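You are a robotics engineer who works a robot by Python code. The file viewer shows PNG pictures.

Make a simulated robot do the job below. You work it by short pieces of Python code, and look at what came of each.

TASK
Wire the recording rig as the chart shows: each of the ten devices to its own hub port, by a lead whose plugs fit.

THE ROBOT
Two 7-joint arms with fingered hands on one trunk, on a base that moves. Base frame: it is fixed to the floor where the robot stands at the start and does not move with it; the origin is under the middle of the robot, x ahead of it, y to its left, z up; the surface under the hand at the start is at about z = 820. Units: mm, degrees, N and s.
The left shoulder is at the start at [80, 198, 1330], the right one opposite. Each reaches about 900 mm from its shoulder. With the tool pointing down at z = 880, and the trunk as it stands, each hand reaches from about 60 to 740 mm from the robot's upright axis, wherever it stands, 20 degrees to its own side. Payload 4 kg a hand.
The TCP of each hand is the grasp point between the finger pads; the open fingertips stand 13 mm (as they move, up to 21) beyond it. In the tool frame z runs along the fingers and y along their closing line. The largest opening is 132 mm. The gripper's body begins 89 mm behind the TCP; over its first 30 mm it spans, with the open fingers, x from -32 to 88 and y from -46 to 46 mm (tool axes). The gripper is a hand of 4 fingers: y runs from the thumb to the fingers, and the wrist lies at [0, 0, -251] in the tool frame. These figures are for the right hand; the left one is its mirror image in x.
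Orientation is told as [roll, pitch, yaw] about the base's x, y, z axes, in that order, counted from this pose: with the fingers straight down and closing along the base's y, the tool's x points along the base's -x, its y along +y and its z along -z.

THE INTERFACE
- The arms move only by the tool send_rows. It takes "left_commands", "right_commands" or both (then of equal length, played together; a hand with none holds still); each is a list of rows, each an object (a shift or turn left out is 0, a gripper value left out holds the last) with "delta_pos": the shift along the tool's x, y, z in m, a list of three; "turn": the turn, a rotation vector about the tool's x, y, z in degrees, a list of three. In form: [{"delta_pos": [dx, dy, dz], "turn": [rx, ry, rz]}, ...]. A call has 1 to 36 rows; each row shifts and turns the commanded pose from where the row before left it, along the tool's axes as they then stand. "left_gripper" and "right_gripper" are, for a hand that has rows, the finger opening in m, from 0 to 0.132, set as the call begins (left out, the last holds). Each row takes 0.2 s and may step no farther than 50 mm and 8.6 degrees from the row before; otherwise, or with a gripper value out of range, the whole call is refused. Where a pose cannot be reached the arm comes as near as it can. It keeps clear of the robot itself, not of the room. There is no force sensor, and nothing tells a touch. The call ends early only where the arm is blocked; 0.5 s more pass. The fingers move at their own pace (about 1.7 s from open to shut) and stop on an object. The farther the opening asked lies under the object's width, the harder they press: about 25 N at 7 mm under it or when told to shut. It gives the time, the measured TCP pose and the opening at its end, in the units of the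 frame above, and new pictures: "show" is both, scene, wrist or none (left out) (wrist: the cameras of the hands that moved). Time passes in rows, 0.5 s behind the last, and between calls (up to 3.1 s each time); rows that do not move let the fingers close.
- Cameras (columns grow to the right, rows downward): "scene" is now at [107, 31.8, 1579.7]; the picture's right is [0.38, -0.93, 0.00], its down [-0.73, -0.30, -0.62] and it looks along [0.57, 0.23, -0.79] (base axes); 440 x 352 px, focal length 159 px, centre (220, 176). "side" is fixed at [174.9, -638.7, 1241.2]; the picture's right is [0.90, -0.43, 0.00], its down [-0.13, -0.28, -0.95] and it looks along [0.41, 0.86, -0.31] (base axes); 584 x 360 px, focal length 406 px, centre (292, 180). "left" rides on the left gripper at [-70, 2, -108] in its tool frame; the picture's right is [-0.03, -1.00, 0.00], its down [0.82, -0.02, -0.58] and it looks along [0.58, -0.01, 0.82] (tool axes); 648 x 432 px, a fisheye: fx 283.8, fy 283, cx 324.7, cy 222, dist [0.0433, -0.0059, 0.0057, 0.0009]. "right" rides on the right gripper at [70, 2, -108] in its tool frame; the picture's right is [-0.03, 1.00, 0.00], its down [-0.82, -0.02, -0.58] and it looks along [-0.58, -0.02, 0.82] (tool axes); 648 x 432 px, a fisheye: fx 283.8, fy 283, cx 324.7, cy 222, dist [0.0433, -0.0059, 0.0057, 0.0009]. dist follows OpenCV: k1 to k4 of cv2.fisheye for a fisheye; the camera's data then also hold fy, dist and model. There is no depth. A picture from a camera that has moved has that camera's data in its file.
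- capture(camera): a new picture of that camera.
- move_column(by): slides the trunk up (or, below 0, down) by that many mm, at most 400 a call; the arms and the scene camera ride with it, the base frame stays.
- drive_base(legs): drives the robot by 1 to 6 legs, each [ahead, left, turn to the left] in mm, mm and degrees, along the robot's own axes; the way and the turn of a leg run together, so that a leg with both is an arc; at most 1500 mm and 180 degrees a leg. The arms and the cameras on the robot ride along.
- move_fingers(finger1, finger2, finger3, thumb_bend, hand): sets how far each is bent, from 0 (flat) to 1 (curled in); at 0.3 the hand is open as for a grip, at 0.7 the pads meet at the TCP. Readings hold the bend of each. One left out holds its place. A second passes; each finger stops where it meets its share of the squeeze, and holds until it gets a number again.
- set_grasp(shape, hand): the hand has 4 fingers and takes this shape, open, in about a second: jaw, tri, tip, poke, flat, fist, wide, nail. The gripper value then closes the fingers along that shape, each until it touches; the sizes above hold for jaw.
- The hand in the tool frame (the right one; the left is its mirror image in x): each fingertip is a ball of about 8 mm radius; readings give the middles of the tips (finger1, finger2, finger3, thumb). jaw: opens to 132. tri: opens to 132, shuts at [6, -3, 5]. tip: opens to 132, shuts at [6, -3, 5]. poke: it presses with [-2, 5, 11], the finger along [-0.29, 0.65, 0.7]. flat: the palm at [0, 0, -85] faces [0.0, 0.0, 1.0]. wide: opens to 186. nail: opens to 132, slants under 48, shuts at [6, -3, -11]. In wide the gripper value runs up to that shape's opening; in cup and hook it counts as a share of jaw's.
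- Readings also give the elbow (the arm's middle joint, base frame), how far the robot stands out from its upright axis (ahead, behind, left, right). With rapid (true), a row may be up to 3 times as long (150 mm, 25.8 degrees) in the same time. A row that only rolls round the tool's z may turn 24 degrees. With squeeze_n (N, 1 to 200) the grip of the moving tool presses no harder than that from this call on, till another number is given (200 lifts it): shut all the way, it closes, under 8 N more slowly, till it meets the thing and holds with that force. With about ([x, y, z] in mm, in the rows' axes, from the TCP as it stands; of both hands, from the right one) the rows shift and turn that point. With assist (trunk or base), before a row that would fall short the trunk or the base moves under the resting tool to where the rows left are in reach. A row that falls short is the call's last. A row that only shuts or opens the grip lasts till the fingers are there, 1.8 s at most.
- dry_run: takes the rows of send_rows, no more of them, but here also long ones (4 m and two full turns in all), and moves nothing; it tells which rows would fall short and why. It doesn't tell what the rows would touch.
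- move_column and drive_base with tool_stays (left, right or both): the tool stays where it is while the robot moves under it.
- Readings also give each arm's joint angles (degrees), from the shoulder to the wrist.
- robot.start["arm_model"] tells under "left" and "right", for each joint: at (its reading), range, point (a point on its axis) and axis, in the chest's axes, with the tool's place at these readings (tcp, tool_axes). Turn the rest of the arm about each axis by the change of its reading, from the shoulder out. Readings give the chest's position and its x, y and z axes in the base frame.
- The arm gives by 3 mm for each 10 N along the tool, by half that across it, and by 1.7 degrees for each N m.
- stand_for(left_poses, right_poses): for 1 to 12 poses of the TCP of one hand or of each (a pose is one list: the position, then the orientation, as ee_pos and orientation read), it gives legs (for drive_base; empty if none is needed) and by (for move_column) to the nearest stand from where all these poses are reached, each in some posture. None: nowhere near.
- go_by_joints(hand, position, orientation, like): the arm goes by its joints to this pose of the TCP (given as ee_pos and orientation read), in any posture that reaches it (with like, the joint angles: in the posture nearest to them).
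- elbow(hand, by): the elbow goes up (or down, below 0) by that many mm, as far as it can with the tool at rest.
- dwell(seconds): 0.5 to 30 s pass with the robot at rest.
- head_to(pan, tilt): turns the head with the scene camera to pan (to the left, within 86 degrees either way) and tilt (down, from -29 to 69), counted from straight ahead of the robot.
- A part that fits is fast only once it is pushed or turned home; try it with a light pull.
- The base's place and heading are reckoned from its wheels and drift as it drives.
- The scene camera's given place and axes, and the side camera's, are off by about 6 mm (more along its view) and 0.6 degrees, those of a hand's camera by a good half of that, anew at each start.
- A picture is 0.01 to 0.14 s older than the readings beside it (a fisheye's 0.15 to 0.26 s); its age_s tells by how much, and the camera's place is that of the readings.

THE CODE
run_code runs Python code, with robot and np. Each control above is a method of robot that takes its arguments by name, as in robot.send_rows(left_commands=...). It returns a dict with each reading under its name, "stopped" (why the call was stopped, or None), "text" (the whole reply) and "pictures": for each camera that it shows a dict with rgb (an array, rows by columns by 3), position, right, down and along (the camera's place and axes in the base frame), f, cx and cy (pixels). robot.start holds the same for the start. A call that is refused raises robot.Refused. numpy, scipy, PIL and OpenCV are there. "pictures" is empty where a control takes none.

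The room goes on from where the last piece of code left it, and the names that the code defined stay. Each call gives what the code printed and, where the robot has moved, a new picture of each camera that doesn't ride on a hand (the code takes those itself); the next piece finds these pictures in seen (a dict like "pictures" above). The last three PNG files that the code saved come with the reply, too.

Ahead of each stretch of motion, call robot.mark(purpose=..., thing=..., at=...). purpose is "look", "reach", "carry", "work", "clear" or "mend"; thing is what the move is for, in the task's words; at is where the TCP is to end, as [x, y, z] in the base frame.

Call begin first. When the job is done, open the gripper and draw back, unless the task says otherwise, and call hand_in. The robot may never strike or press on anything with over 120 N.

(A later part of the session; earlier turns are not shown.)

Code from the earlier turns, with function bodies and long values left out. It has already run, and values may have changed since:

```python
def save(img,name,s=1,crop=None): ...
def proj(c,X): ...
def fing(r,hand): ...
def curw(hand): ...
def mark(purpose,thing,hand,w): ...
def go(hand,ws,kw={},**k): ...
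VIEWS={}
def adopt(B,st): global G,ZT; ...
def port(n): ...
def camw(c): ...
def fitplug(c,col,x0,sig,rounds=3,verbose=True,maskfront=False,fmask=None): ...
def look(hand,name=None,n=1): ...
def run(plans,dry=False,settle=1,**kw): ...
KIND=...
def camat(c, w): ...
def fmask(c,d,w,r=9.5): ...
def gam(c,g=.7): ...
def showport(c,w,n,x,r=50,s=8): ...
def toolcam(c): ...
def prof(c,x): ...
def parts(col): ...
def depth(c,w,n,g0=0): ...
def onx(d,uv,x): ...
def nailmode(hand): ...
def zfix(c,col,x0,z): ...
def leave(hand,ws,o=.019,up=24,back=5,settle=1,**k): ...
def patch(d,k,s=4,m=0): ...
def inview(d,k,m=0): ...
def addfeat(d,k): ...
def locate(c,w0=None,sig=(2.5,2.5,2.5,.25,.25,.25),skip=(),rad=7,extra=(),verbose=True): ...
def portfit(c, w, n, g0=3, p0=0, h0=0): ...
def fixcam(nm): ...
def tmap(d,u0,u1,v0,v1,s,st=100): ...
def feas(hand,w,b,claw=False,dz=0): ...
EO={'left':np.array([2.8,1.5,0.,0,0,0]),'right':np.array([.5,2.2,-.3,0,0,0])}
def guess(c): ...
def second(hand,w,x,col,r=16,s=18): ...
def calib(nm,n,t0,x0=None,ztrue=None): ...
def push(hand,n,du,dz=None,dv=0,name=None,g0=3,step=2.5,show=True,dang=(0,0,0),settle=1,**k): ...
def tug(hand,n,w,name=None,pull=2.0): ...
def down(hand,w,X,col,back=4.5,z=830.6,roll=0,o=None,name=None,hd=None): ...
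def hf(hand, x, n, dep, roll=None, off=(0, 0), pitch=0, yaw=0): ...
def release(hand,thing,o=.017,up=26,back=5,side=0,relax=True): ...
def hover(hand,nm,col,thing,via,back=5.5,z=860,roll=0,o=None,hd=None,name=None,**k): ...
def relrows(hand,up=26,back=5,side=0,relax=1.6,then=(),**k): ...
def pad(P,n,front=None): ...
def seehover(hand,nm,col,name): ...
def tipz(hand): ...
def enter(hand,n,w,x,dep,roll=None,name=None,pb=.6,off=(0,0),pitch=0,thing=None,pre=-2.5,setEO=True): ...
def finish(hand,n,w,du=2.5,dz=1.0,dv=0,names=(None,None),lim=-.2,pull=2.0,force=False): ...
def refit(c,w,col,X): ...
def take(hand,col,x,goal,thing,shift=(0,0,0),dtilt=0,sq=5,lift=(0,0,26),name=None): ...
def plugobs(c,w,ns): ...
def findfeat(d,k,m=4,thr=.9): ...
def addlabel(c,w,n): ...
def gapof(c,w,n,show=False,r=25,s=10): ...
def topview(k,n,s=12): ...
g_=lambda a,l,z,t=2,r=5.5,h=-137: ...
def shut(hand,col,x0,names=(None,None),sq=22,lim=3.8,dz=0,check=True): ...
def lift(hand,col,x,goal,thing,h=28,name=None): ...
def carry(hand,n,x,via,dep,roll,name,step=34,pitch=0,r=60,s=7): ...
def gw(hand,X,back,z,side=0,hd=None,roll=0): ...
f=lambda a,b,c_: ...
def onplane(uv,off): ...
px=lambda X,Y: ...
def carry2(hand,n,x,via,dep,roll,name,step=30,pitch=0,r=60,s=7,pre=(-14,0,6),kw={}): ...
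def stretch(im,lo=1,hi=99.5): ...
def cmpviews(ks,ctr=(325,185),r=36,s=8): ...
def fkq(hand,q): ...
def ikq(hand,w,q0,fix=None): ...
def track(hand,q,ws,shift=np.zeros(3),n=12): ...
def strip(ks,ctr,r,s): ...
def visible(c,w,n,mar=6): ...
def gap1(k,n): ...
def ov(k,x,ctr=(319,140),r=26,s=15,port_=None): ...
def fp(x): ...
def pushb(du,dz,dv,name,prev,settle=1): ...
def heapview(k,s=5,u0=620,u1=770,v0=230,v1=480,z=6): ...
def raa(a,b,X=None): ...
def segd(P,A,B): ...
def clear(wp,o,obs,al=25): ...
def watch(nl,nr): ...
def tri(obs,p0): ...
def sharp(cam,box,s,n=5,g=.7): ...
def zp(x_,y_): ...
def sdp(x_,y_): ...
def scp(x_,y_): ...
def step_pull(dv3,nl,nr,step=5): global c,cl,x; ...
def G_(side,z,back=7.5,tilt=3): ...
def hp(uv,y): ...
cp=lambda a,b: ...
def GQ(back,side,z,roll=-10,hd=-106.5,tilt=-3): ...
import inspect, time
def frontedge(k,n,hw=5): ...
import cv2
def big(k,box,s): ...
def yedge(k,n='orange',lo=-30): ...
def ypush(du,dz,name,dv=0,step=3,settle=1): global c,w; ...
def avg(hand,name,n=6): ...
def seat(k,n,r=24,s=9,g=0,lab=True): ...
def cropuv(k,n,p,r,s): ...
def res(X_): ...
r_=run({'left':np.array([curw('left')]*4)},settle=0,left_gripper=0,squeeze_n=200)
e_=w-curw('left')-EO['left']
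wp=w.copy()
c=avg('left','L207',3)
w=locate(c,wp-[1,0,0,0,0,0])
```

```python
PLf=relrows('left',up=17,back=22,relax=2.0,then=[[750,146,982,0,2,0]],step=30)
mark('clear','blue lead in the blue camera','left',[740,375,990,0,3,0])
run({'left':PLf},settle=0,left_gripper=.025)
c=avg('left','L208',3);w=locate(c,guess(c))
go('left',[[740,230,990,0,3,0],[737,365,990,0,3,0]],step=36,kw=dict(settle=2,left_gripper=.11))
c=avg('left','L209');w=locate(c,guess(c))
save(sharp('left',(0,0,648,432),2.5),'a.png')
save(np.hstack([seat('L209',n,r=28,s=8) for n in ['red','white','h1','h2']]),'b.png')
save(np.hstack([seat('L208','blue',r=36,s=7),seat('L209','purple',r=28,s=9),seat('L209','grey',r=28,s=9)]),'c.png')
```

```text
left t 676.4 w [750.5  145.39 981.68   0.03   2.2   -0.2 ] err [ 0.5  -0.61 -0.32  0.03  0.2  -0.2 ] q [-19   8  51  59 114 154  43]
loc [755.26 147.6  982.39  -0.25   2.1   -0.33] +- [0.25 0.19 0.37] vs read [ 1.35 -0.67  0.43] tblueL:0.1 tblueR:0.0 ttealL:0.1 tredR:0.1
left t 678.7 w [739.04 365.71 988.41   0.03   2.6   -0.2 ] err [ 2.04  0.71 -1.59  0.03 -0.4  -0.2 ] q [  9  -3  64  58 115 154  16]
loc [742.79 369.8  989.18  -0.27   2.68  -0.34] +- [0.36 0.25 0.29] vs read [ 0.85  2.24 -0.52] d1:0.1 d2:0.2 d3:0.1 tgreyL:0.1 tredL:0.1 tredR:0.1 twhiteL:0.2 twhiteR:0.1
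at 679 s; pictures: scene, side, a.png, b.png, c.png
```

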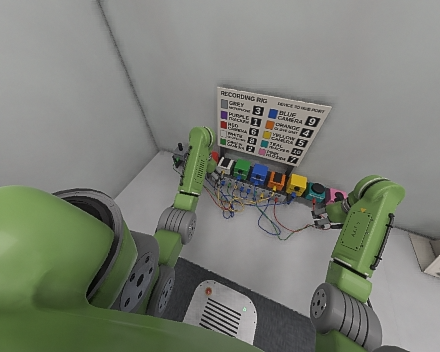

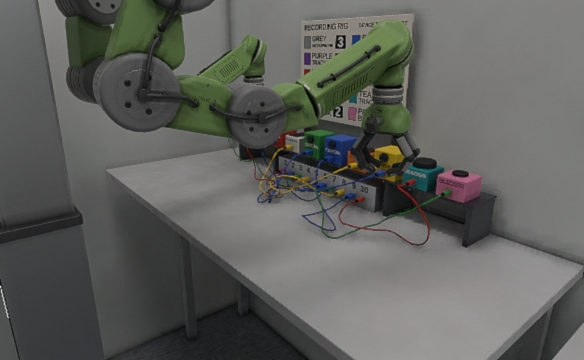

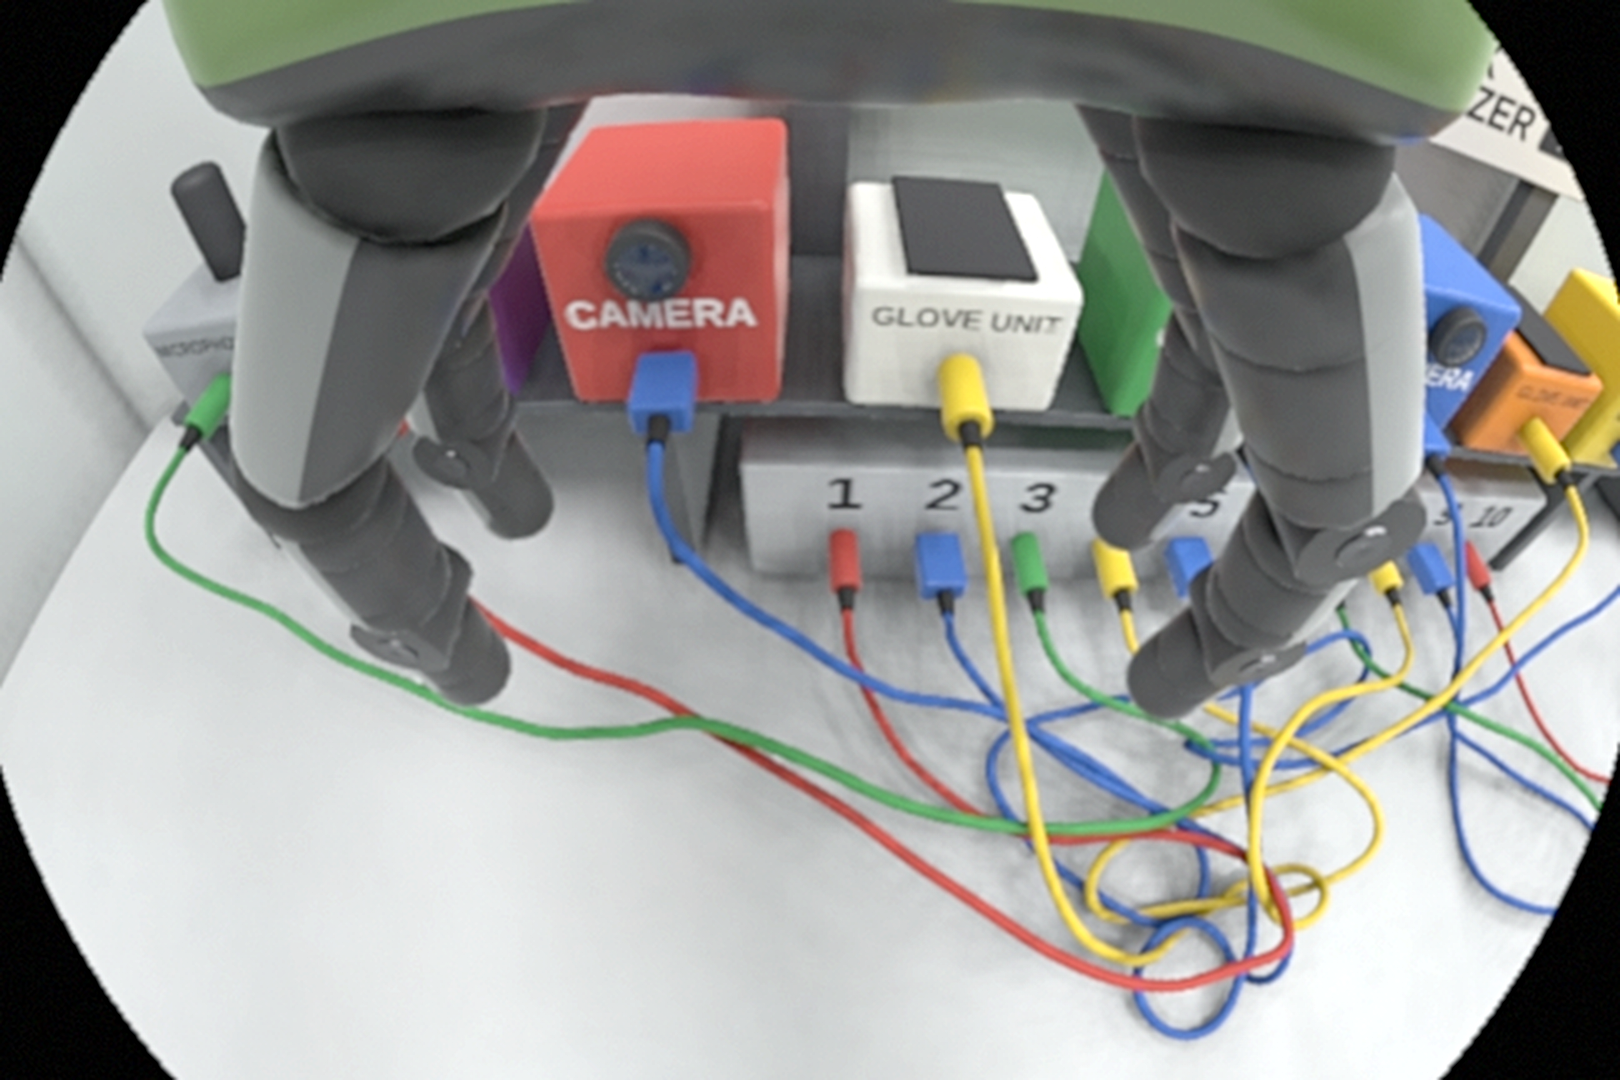

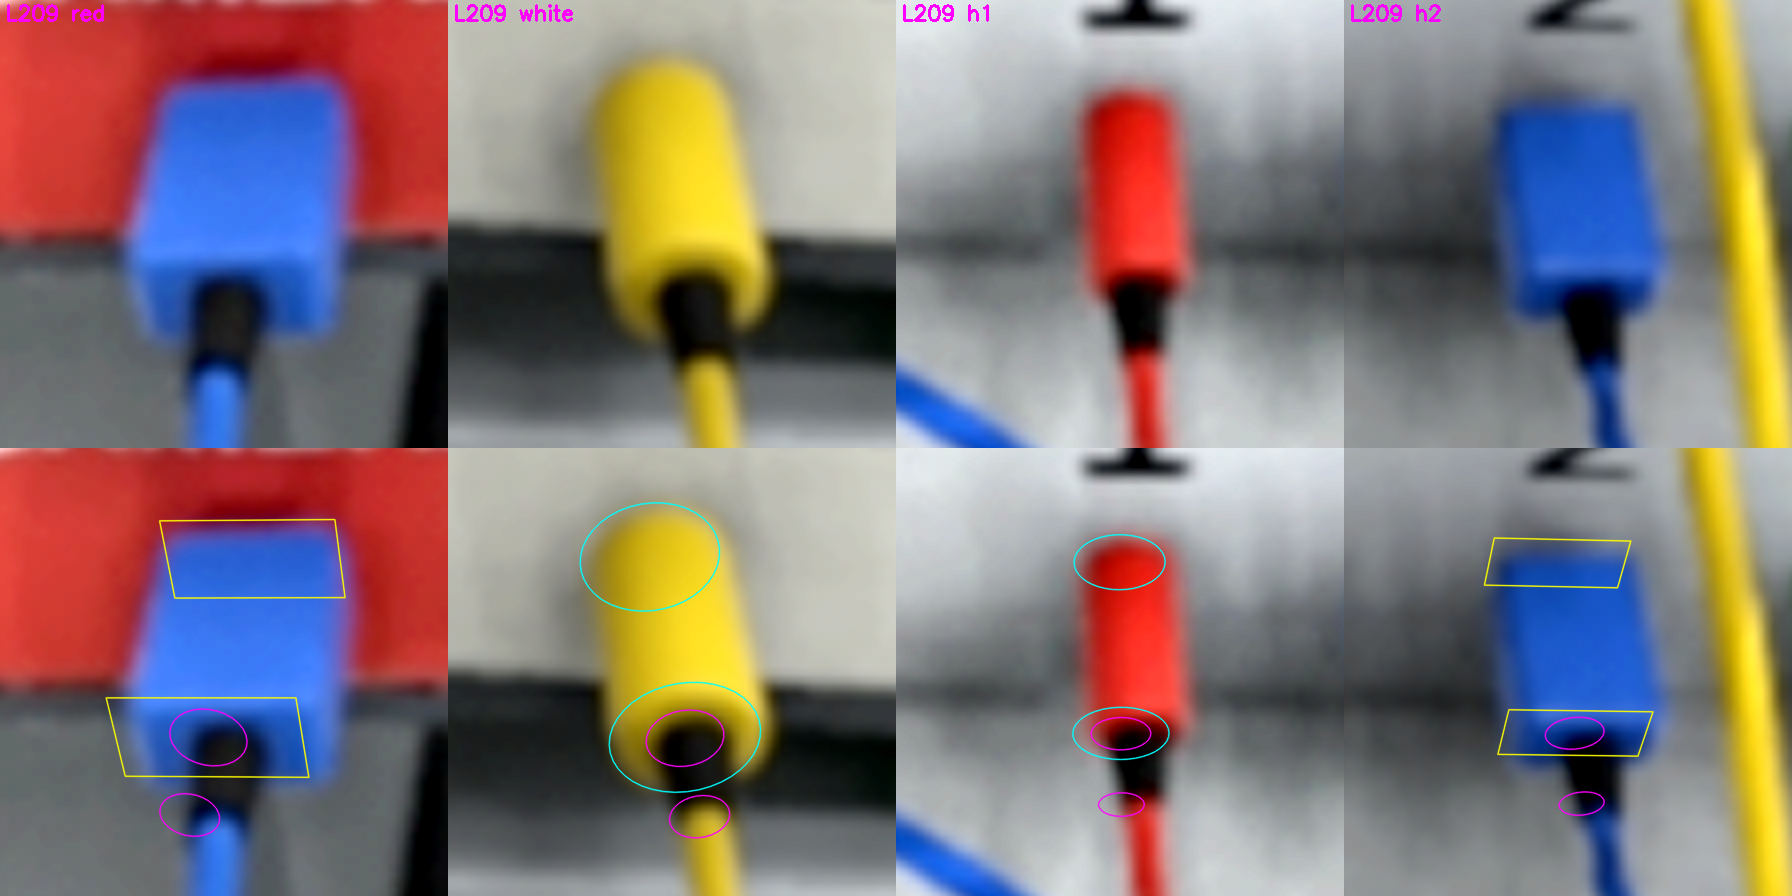

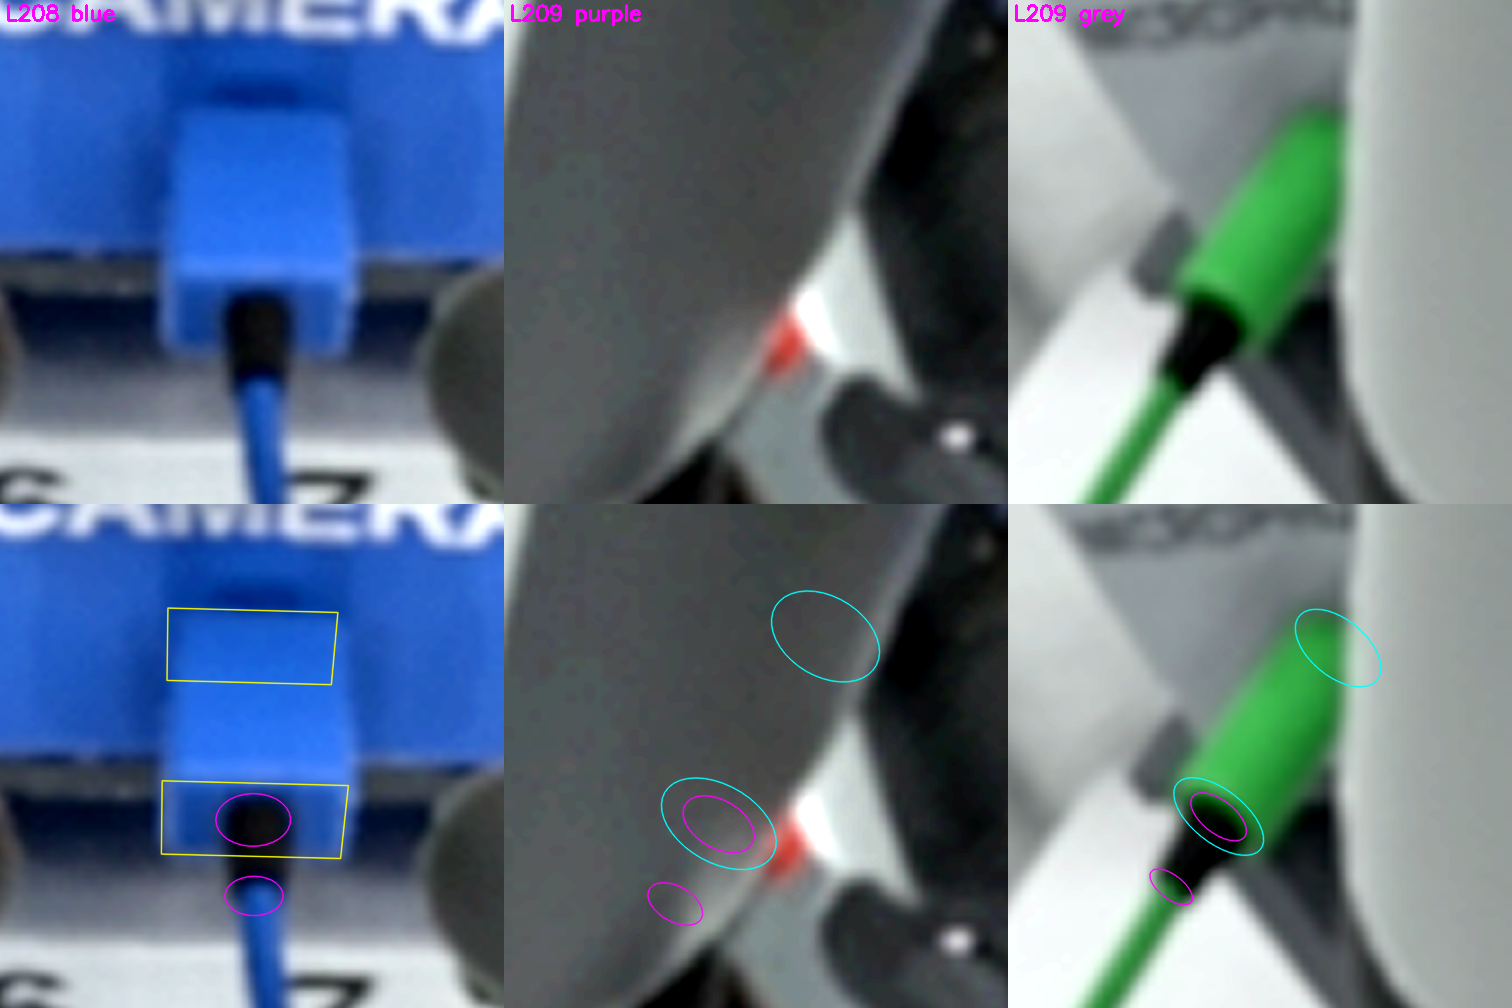

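```python
keys=list(VIEWS)
def series(n,k0=None,maxn=40):
    out=[]
    ks=[k for k in keys if 'w' in VIEWS[k] and 'hand' in VIEWS[k] and len(VIEWS[k].get('ob',[]))>=3]
    ks=[k for k in ks if visible(VIEWS[k],VIEWS[k]['w'],n)]
    for k in ks[-maxn:]:
        v=VIEWS[k];d=camat(v,v['w'])
        try: X_=fitplug(d,KIND[n],np.r_[port(n)-[13,0,0],0,0,0],[3,.5,.3,4,4,.01],rounds=3,verbose=False,fmask=fmask(v,d,v['w'],8.5))
        except Exception as e: continue
        p=proj(d,port(n))[0]
        out.append('%s t%d px%d d%d: %.1f (v%.1f yaw%.0f p%.0f)'%(k,v['t'],p[0],np.linalg.norm(d['position']-port(n)),G[1]-X_[0]-13,X_[1]-port(n)[1],X_[3],X_[4]))
    print(n);print('   '+'\n   '.join(out))
t0=time.time()
for n in ['red','h2']: series(n,maxn=30)
print(time.time()-t0)
```

```text
red
   L92 t249 px329 d147: 5.6 (v0.3 yaw1 p15)
   L94 t252 px329 d140: -0.9 (v-0.0 yaw0 p-0)
   L95 t252 px328 d140: -1.0 (v-0.1 yaw0 p-0)
   L96 t253 px329 d140: -0.7 (v0.0 yaw0 p1)
   R66 t270 px64 d207: 7.0 (v-6.0 yaw8 p4)
   R67 t271 px54 d202: 7.7 (v-7.0 yaw9 p4)
   L111 t306 px591 d241: 1.2 (v-0.0 yaw-3 p1)
   L112 t308 px599 d235: 1.1 (v-0.4 yaw-3 p1)
   L113 t309 px599 d235: 1.0 (v-0.5 yaw-3 p1)
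   L134 t353 px52 d240: 4.8 (v-3.9 yaw10 p4)
   L148 t423 px71 d240: 0.3 (v0.2 yaw8 p-0)
   L149 t425 px64 d234: 0.5 (v0.2 yaw7 p-0)
   L150 t426 px62 d233: 0.5 (v0.3 yaw8 p-0)
   L151 t427 px63 d234: 0.4 (v0.3 yaw7 p-0)
   L152 t428 px63 d235: 0.3 (v0.3 yaw7 p-0)
   L154 t430 px63 d235: 0.4 (v0.2 yaw7 p-0)
   L155 t431 px65 d236: 0.5 (v0.2 yaw8 p-0)
   L156 t433 px62 d232: 0.4 (v0.2 yaw8 p-0)
   L157 t434 px58 d230: 0.4 (v0.4 yaw7 p-0)
   L158 t435 px56 d229: 0.3 (v0.4 yaw8 p-0)
   L159 t436 px56 d229: 0.4 (v0.5 yaw8 p-0)
   L160 t437 px55 d229: 0.4 (v0.6 yaw8 p-0)
   L161 t438 px55 d229: 0.5 (v0.4 yaw8 p-1)
   L209 t678 px267 d229: 1.2 (v-1.1 yaw4 p1)
h2
   L73 t212 px329 d145: 5.1 (v-0.6 yaw2 p1)
   L74 t214 px328 d143: 2.6 (v-0.7 yaw1 p-1)
   L75 t215 px329 d141: 0.2 (v-0.4 yaw-0 p-1)
   L76 t216 px330 d142: 0.2 (v-0.2 yaw-0 p-1)
   L77 t219 px361 d186: -0.4 (v-0.6 yaw-1 p-1)
   L80 t221 px365 d175: 0.2 (v-0.1 yaw0 p2)
   L81 t223 px380 d175: 0.1 (v-0.2 yaw0 p2)
   L82 t225 px374 d168: -0.0 (v-0.1 yaw-0 p2)
   L83 t227 px368 d178: -0.4 (v-0.5 yaw0 p2)
60.76738500595093
at 679 s; pictures: none, as the robot has not moved
```

```python
def g2(k,n):
    v=VIEWS[k];d=camat(v,v['w'])
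    X_=fitplug(d,KIND[n],np.r_[port(n)-[13,0,0],0,0,0],[3,.8,.3,5,4,.01],rounds=3,verbose=False,fmask=fmask(v,d,v['w'],8.5))
    print('%s %s px%d d%d: gap %.1f (v%.1f z%.1f yaw%.0f p%.0f)'%(n,k,proj(d,port(n))[0,0],np.linalg.norm(d['position']-port(n)),G[1]-X_[0]-13,X_[1]-port(n)[1],X_[2]-port(n)[2],X_[3],X_[4]))
for n in ['h1','h2','h3','h9','h10','white','red','orange']: g2('L209',n)
for k in ['L192','L198','R158']:
    for n in ['h1','h2','h3','h4']: g2(k,n)
save(np.hstack([seat(k,'h2',r=28,s=8) for k in ['L77','L192','L198','R158']]),'a.png')
```

```text
h1 L209 px336 d288: gap -0.2 (v-1.0 z-0.2 yaw2 p-3)
h2 L209 px373 d292: gap 0.1 (v-1.5 z-0.3 yaw2 p-1)
h3 L209 px409 d301: gap -0.3 (v-0.7 z-0.2 yaw-1 p-3)
h9 L209 px567 d427: gap 1.4 (v-1.7 z0.5 yaw3 p-10)
h10 L209 px585 d456: gap 1.5 (v-2.6 z0.3 yaw-17 p-5)
white L209 px383 d229: gap -1.1 (v-0.5 z-0.7 yaw-1 p-1)
red L209 px267 d229: gap 1.3 (v-1.1 z0.4 yaw4 p1)
orange L209 px611 d391: gap -8.3 (v-2.7 z1.2 yaw9 p9)
h1 L192 px53 d384: gap -0.2 (v0.3 z-0.1 yaw-12 p10)
h2 L192 px74 d354: gap 0.3 (v-0.1 z-0.3 yaw5 p-1)
h3 L192 px97 d326: gap -0.1 (v0.6 z-0.2 yaw4 p-2)
h4 L192 px124 d301: gap -0.5 (v0.6 z-0.4 yaw2 p-2)
h1 L198 px38 d372: gap 0.5 (v1.3 z-0.0 yaw3 p-0)
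h2 L198 px58 d341: gap 0.6 (v0.2 z-0.4 yaw0 p2)
h3 L198 px82 d313: gap 0.1 (v0.8 z-0.3 yaw4 p-1)
h4 L198 px109 d286: gap -0.2 (v1.0 z-0.5 yaw-0 p1)
h1 R158 px7 d464: gap 0.4 (v1.3 z0.3 yaw7 p-4)
h2 R158 px22 d431: gap -0.0 (v-0.0 z-0.2 yaw-1 p3)
h3 R158 px38 d400: gap -0.4 (v0.5 z-0.1 yaw2 p0)
h4 R158 px57 d369: gap 1.1 (v-0.2 z-0.1 yaw5 p-3)
at 679 s; pictures: a.png
```

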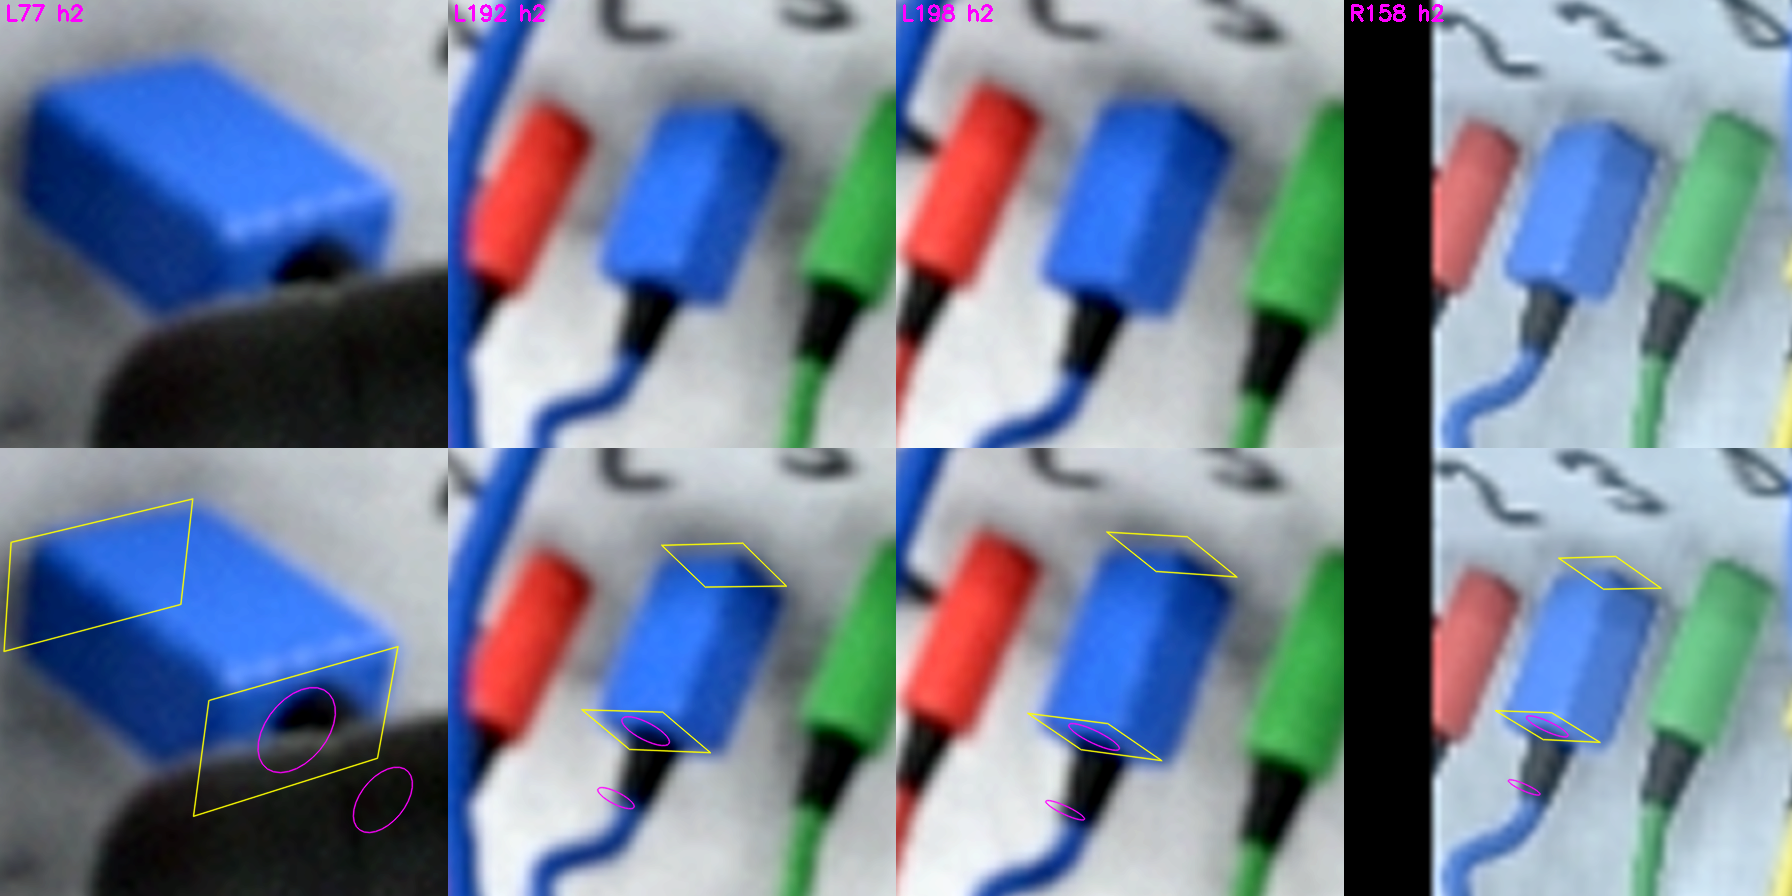

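```python
def fe(k,n,hw=4):
    c_=VIEWS[k];d=camat(c_,c_['w']);P=port(n);im=d['rgb'].astype(np.float32)
    us=np.arange(-7,6,.1);prof=[]
    for u in us:
        uv=proj(d,np.array([P+[u,dv,5] for dv in np.arange(-hw,hw+.1,1.)]))
        prof.append(np.array([cv2.getRectSubPix(im,(1,1),tuple(map(float,p)))[0,0] for p in uv]).mean(0))
    prof=np.array(prof);q=(prof[:,2]-prof[:,0]) if n[0]=='h' or n in('red','yellow') else (prof[:,2]-prof[:,1])
    a,b=q[:15].mean(),q[-15:].mean()
    if a-b<12: return None
    t=(q-a)/(b-a);return round(float(us[np.argmax(t>.5)]),1)
for n in ['h2','h5','h6','h9','red','green','yellow']:
    o=[]
    for k in keys:
        v=VIEWS[k]
        if 'w' not in v or 'hand' not in v or len(v.get('ob',[]))<3: continue
        d=camat(v,v['w']);p=proj(d,port(n))[0];dist=np.linalg.norm(d['position']-port(n))
        if not(40<p[0]<610 and 50<p[1]<400 and dist<340): continue
        e=fe(k,n)
        if e is not None and e>-4: o.append('%s(%d,%d):%.1f'%(k,p[0],dist,e))
    print(n,' '.join(o));print()
```

```text
h2 L73(329,145):-3.9 L74(328,143):-1.6 L75(329,141):0.9 L76(330,142):1.1 L77(361,186):1.2 L80(365,175):1.0 L81(380,175):1.4 L82(374,168):0.5 L83(368,178):0.4 R66(257,174):3.0 L124(336,224):-1.9 L125(336,218):-0.9 L136(206,177):0.5 L137(199,170):1.4 L138(199,170):1.1 L162(263,290):-0.6 L167(279,313):0.6 L169(83,302):0.2 L170(73,292):-0.0 L171(67,288):-0.1 L172(61,283):-0.0 L173(60,283):-0.1 L174(60,282):-0.2 R116(125,285):-0.4 R117(117,285):-0.5 R119(118,281):-0.5 L182(69,310):1.0 L183(70,309):-0.1 L202(124,278):-1.1 L203(120,275):-1.3 L204(119,275):-1.2 L205(120,274):-1.1 L206(120,274):-1.2 L207(120,274):-1.3 L209(373,292):-0.5

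h5 R78(319,168):0.5 R79(323,156):1.6 R84(317,168):0.2 R87(326,159):0.2 R90(326,160):-0.2 L148(362,223):-0.2 L162(376,284):-0.2 L167(387,302):0.8 L168(49,248):0.4 R124(249,299):-0.1 R142(408,284):-0.2 R146(83,258):0.9 R149(76,252):0.5 R150(76,252):0.6 R151(76,251):0.6 R152(76,252):0.6 R159(77,336):-0.1 R160(74,336):-0.1 R161(74,334):-0.3 R162(73,333):-0.1 R163(75,334):-0.4 R164(73,336):-0.2 R165(74,335):-0.3 R166(74,335):-0.1 R167(75,335):-0.2 R168(74,335):-0.2 R169(73,334):-0.2 R170(70,331):-0.4 R171(70,331):-0.3 R172(70,331):-0.4 L195(144,265):-0.6 L196(141,262):-0.2 L197(141,262):0.2 L198(142,262):-0.8 L199(313,306):0.3 L200(313,306):0.2 L208(265,281):-0.7 L209(473,331):0.2

h6 R14(319,157):-3.9 R19(318,164):-3.0 R37(79,207):-2.9 R38(61,200):-1.9 R39(62,200):-1.8 R51(316,147):-2.6 R52(316,146):-0.5 R53(316,146):0.3 L66(541,229):0.3 L67(551,221):0.3 L68(552,219):-0.2 L69(559,217):-0.4 L70(562,215):-0.4 L71(565,213):-0.5 L72(559,215):-0.3 L73(568,209):0.2 L74(566,209):0.2 L75(569,208):0.1 L76(569,209):-0.0 L84(569,254):0.2 L85(571,254):0.1 L86(575,250):0.1 L87(575,250):0.1 L91(573,336):-0.2 L92(577,329):-0.1 L93(578,328):-0.2 L94(580,326):-0.1 L95(580,326):-0.2 L96(581,326):-0.3 R68(515,180):-0.9 R69(516,179):-0.6 R70(515,178):-0.6 L125(510,268):-1.7 L126(513,263):-0.6 L127(514,262):-0.5 R84(381,172):0.7 L147(363,300):-0.1 L162(413,292):-0.6 L167(423,308):0.3 L168(71,254):-0.1 L171(202,176):0.3 L172(198,169):0.4 L173(198,169):0.5 L174(198,169):0.9 R111(170,225):2.1 R116(287,229):-0.5 R124(285,293):-0.6 L182(172,313):0.3 L183(173,313):0.2 R146(114,229):0.2 R149(107,223):-0.2 R150(106,222):-0.2 R151(106,222):-0.3 R152(107,223):-0.2 R158(104,314):-0.6 R159(102,309):-0.7 R160(100,309):-0.6 R161(99,307):-0.7 R162(98,306):-0.7 R163(101,307):-0.8 R164(99,308):-0.8 R165(99,308):-0.8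 R166(100,308):-0.6 R167(100,308):-0.7 R168(100,308):-0.7 R169(99,306):-0.8 R170(96,304):-0.9 R171(96,304):-0.8 R172(96,304):-0.9 L199(348,307):-0.1 L200(348,307):-0.3 L201(295,240):-0.5 L202(290,215):-0.1 L208(304,276):-1.1

h9 R97(329,167):2.7 R103(324,167):1.0 R104(316,164):1.0 R105(325,161):0.8 R106(322,164):1.0 R107(320,165):1.1 R121(429,233):-3.9 R122(429,232):-3.9 R124(394,303):-0.1 R136(116,290):-0.2 R137(109,289):-0.0 R138(109,287):-0.0 R139(107,284):-0.1 R140(108,284):-0.1 R141(107,285):-0.2 R142(503,205):-0.5 R146(256,168):1.8 L192(322,232):1.0 L193(321,226):-0.5 L194(320,220):-1.3 L195(320,216):-1.4 L208(418,291):-1.3

red L39(260,203):-1.4 L60(246,284):-1.6 L91(331,157):-1.5 L92(329,147):-0.4 L93(329,144):-3.9 L94(329,140):0.4 L95(328,140):0.3 L96(329,140):-0.1 L97(96,310):1.5 R66(64,207):3.2 R67(54,202):2.9 R68(45,195):2.8 R69(43,194):2.9 R70(45,195):2.7 L111(591,241):-0.2 L112(599,235):-0.1 L113(599,235):-0.3 L134(52,240):2.8 L147(88,283):1.4 L148(71,240):0.4 L149(64,234):0.3 L150(62,233):0.3 L151(63,234):0.3 L152(63,235):0.3 L154(63,235):0.4 L155(65,236):0.3 L156(62,232):0.3 L157(58,230):0.3 L158(56,229):0.2 L159(56,229):0.1 L160(55,229):0.1 L161(55,229):0.2 L209(267,229):0.5

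green R2(102,239):0.2 L147(297,238):-2.0 L148(330,155):-1.3 L151(331,148):-1.0 L154(329,148):-0.9 L158(330,140):-0.6 L159(330,140):0.4 L160(330,139):0.4 L161(330,139):0.4 L162(358,216):1.3 L169(70,214):3.1 L170(51,200):2.9 L171(47,198):2.8 L182(76,251):1.9 L183(77,251):1.9 L192(80,247):0.8 L193(73,241):0.8 L194(65,236):0.7 L195(59,232):0.5 L196(53,228):0.4 L197(53,229):0.3 L198(54,228):0.5 L199(280,248):1.0 L200(280,248):1.1

yellow R27(65,245):0.3 R73(113,212):4.0 R158(317,160):-1.0 R159(321,156):-0.8 R169(320,148):-2.8 R170(319,143):0.2 R171(319,143):0.2 R172(319,143):-0.0 R173(263,300):1.2 L201(569,252):0.5 L202(594,235):0.7 L203(598,231):0.3 L204(599,231):0.8 L205(600,231):0.9 L206(600,231):0.8 L207(599,231):0.6
at 679 s; pictures: none, as the robot has not moved
```

```python
v=VIEWS['R157'];w157=locate(v,camw(v)+[3.5,5,-1.5,0,0,0])
print([k for k in keys[-75:] if 'w' not in VIEWS[k]])
save(np.hstack([seat('R157','h9',r=32,s=7),seat('R157','h10',r=32,s=7),seat('L208','h9',r=28,s=8),seat('R124','h9',r=28,s=8)]),'a.png')
cR=avg('right','R175');wR=locate(cR,guess(cR))
save(np.hstack([seat('R175','yellow',r=28,s=8),seat('R175','teal',r=28,s=8),seat('R172','pink',r=32,s=7),seat('L208','yellow',r=28,s=8)]),'b.png')
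save(gam(VIEWS['L208'])['rgb'],'c.png',2)
for k,n in [('R157','h9'),('R157','h10'),('R157','h8'),('R175','teal'),('R172','pink'),('R158','pink')]: g2(k,n)
```

```text
loc [702.1  -32.09 933.13 -85.11  -5.09   0.13] +- [0.3  0.5  0.43] vs read [-2.36 -3.19  1.52] d8:0.1 d9:0.1 d10:0.1 tyellowL:0.0 tyellowR:0.1
['L180', 'R130', 'L181', 'R131', 'R132', 'R133', 'R134', 'R135', 'L184', 'R145', 'R153', 'R154', 'R155', 'R156', 'L186', 'L187', 'L188', 'L189', 'L190', 'R174', 'L191']
loc [ 702.69 -144.31 1004.19   19.91    5.2     0.19] +- [0.9  0.55 0.78] vs read [0.01 0.56 2.48] ttealL:0.0 ttealR:0.0 tyellowL:0.1
h9 R157 px134 d229: gap 0.6 (v-1.2 z-0.7 yaw4 p0)
h10 R157 px145 d231: gap -0.6 (v-0.0 z-0.4 yaw-1 p-1)
h8 R157 px125 d233: gap -0.8 (v0.5 z-1.0 yaw-0 p-1)
teal R175 px351 d271: gap -0.7 (v-0.0 z0.0 yaw0 p-1)
pink R172 px587 d234: gap -0.4 (v-1.8 z-1.0 yaw-6 p-2)
pink R158 px572 d242: gap 0.1 (v-0.0 z-0.3 yaw-5 p-2)
at 679 s; pictures: a.png, b.png, c.png
```

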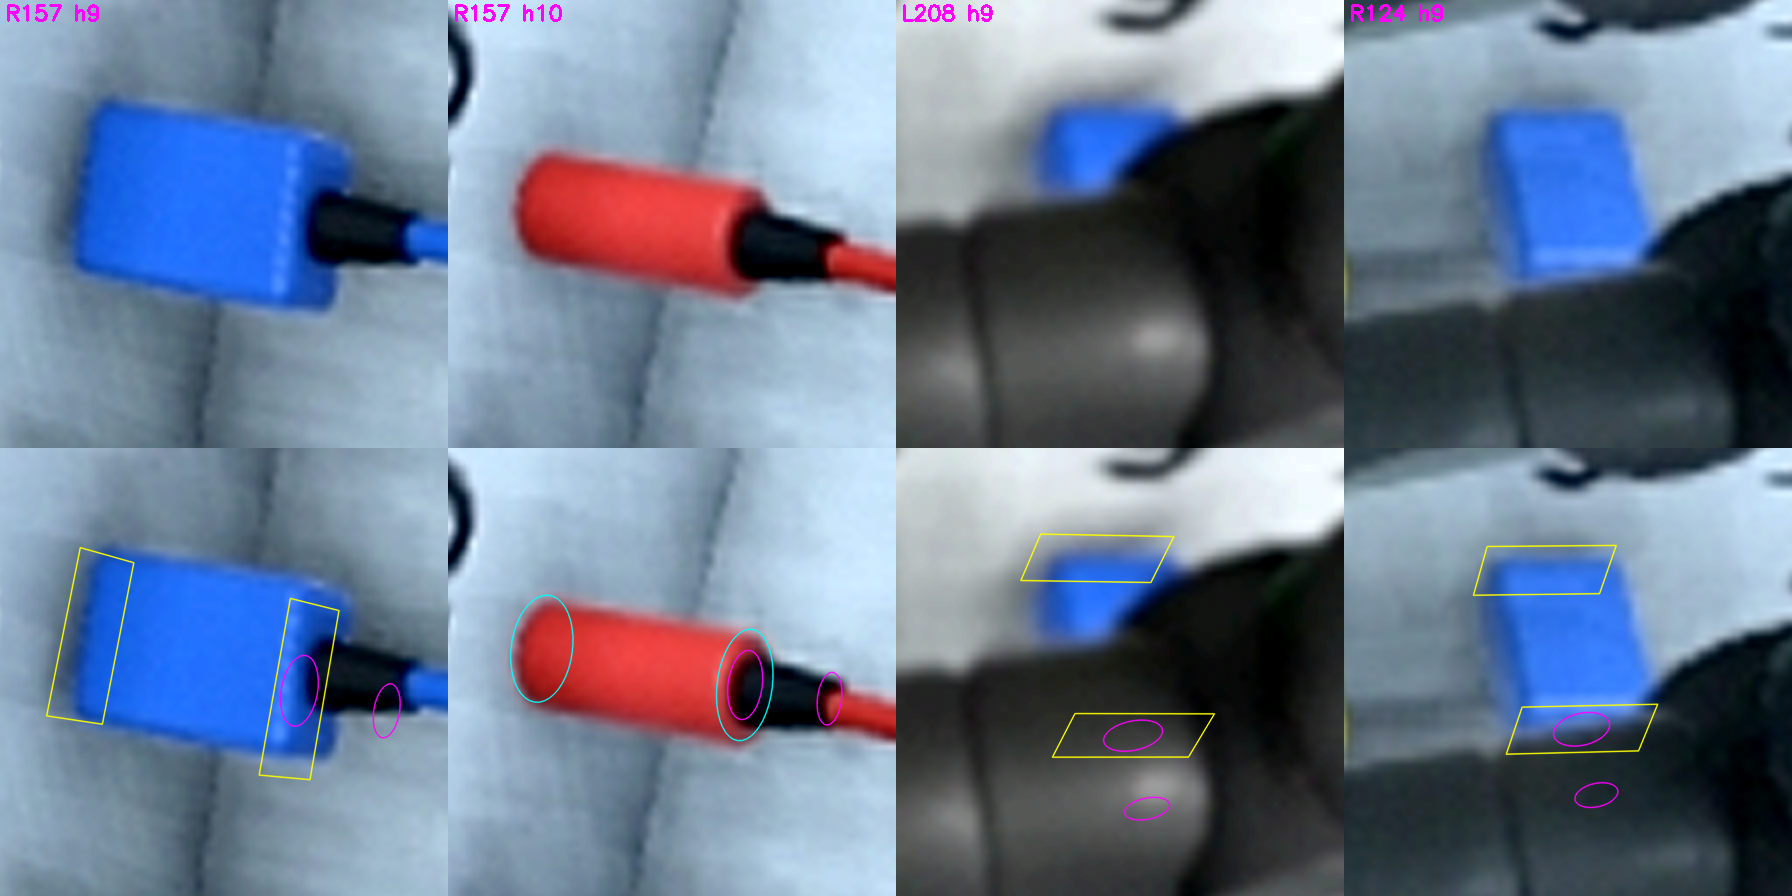

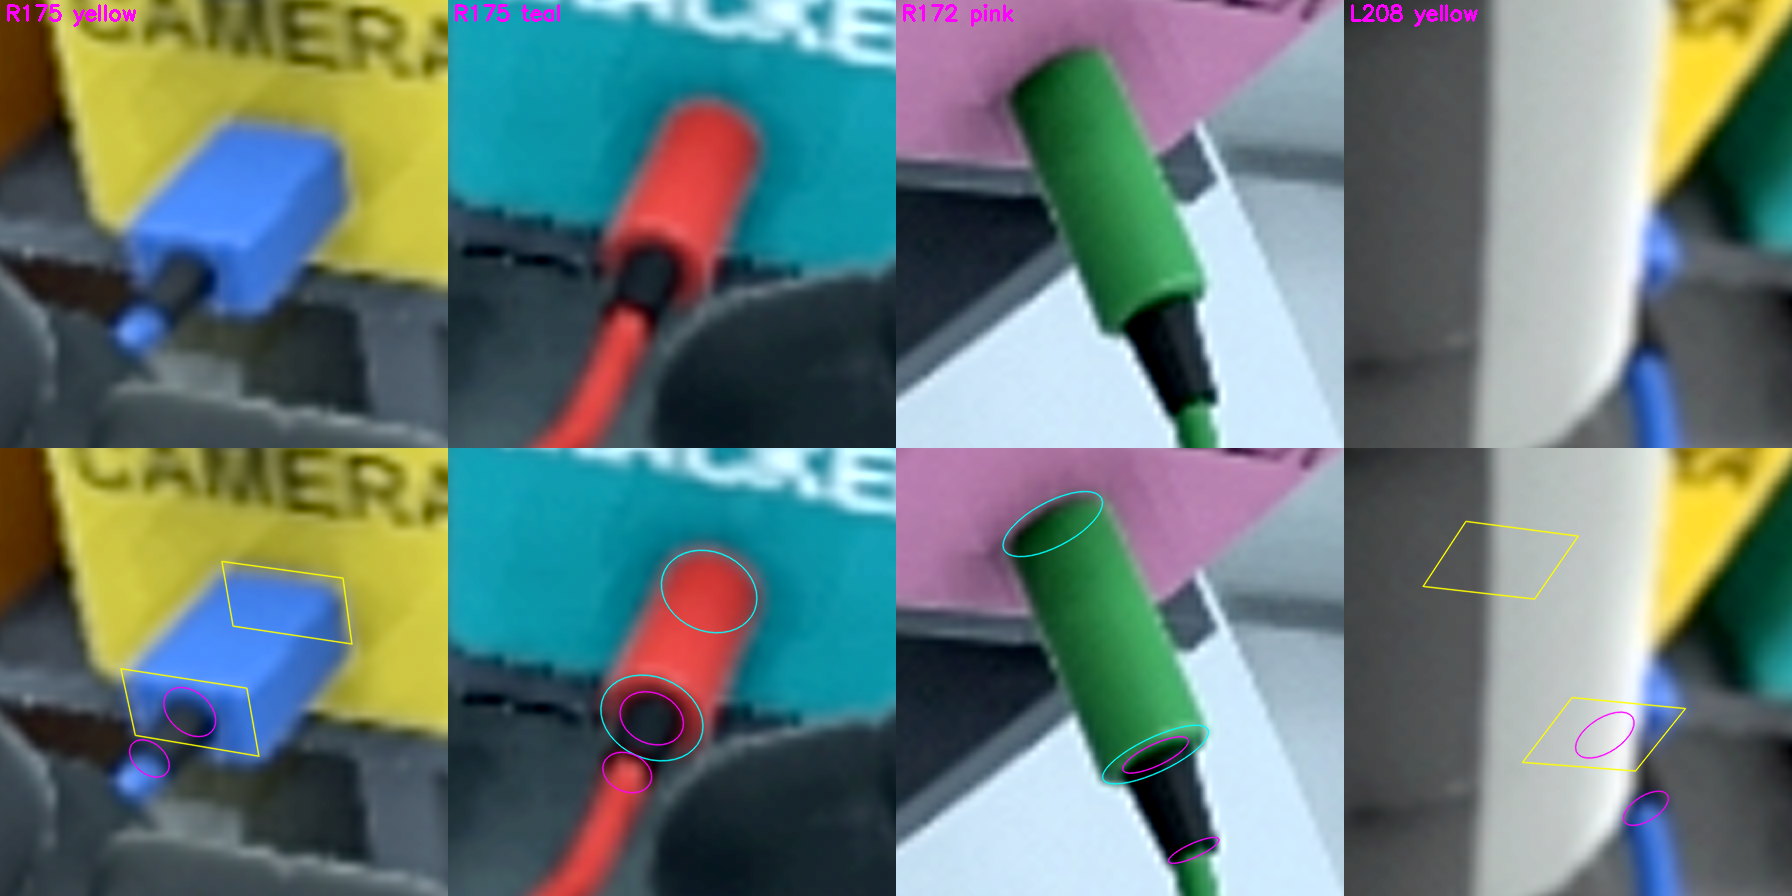

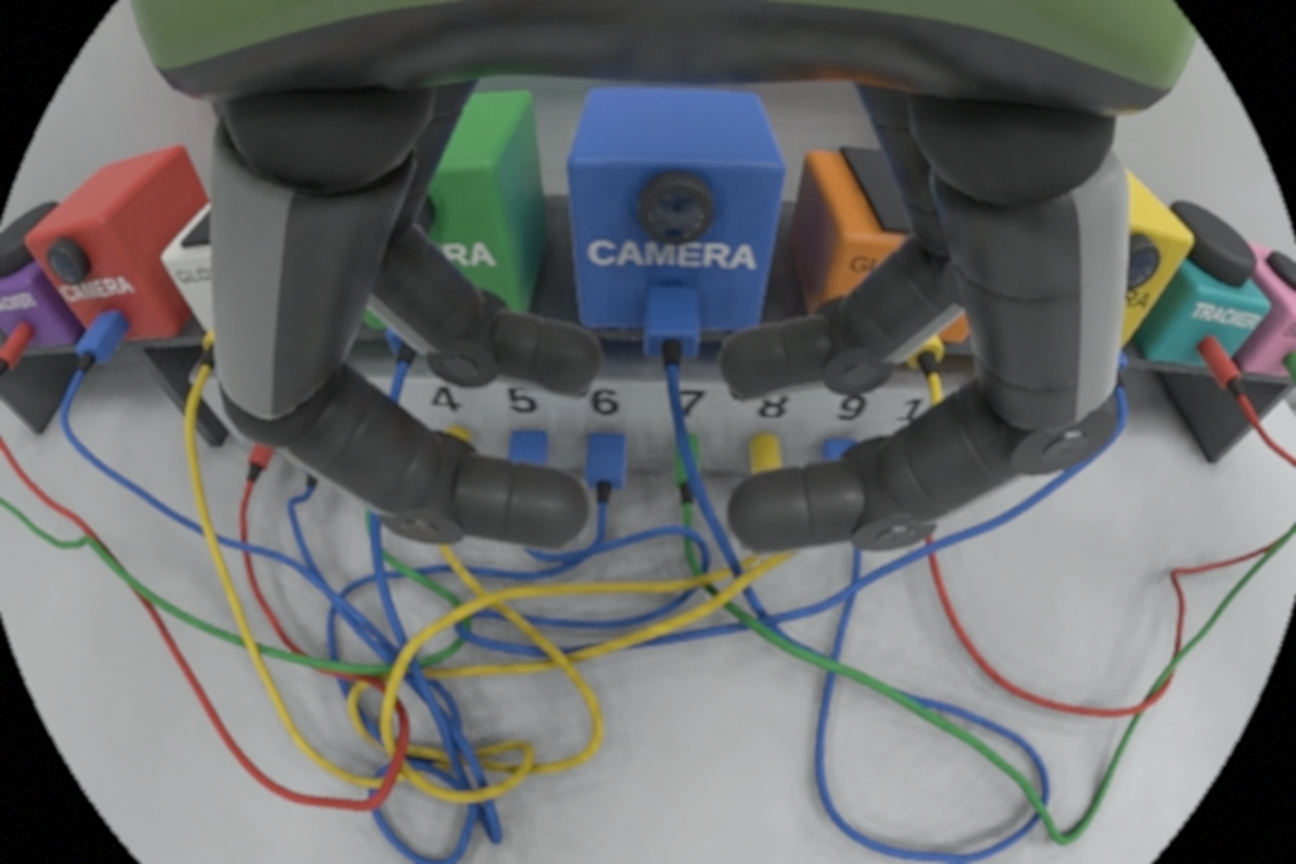

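```python
save(np.hstack([seat(k,n,r=18,s=10) for k,n in [('L208','h5'),('L208','h6'),('L208','h9'),('L209','h2'),('L209','h5')]]),'a.png')
save(np.hstack([seat(k,n,r=18,s=10) for k,n in [('R124','h5'),('R124','h6'),('R124','h9'),('L200','h5'),('L200','h6')]]),'b.png')
save(np.hstack([seat(k,n,r=45,s=5) for k,n in [('R105','h9'),('R107','h9'),('L76','h2'),('R53','h6')]]),'c.png')
print([ (k,VIEWS[k]['t'],VIEWS[k]['w'].round(1).tolist()) for k in keys[keys.index('R103'):keys.index('R111')] if 'w' in VIEWS[k]])
```

```text
[('R103', 494.5, [789.3, 60.3, 849.8, -0.1, 15.0, -0.2]), ('R104', 496.3, [790.9, 55.3, 847.9, -0.1, 15.0, -0.1]), ('R105', 498.0, [794.6, 60.3, 846.5, -0.1, 14.9, -0.0]), ('R106', 502.6, [791.9, 59.1, 848.5, -0.1, 15.0, -0.1]), ('R107', 504.1, [792.1, 57.7, 851.2, -0.1, 15.0, -0.1]), ('R108', 505.6, [799.0, 60.3, 848.3, -0.1, 14.9, -0.1]), ('R109', 506.5, [798.3, 60.3, 847.5, -0.4, 14.5, -0.2]), ('R110', 507.3, [797.2, 60.4, 846.9, -0.3, 15.2, -0.2])]
at 679 s; pictures: a.png, b.png, c.png
```

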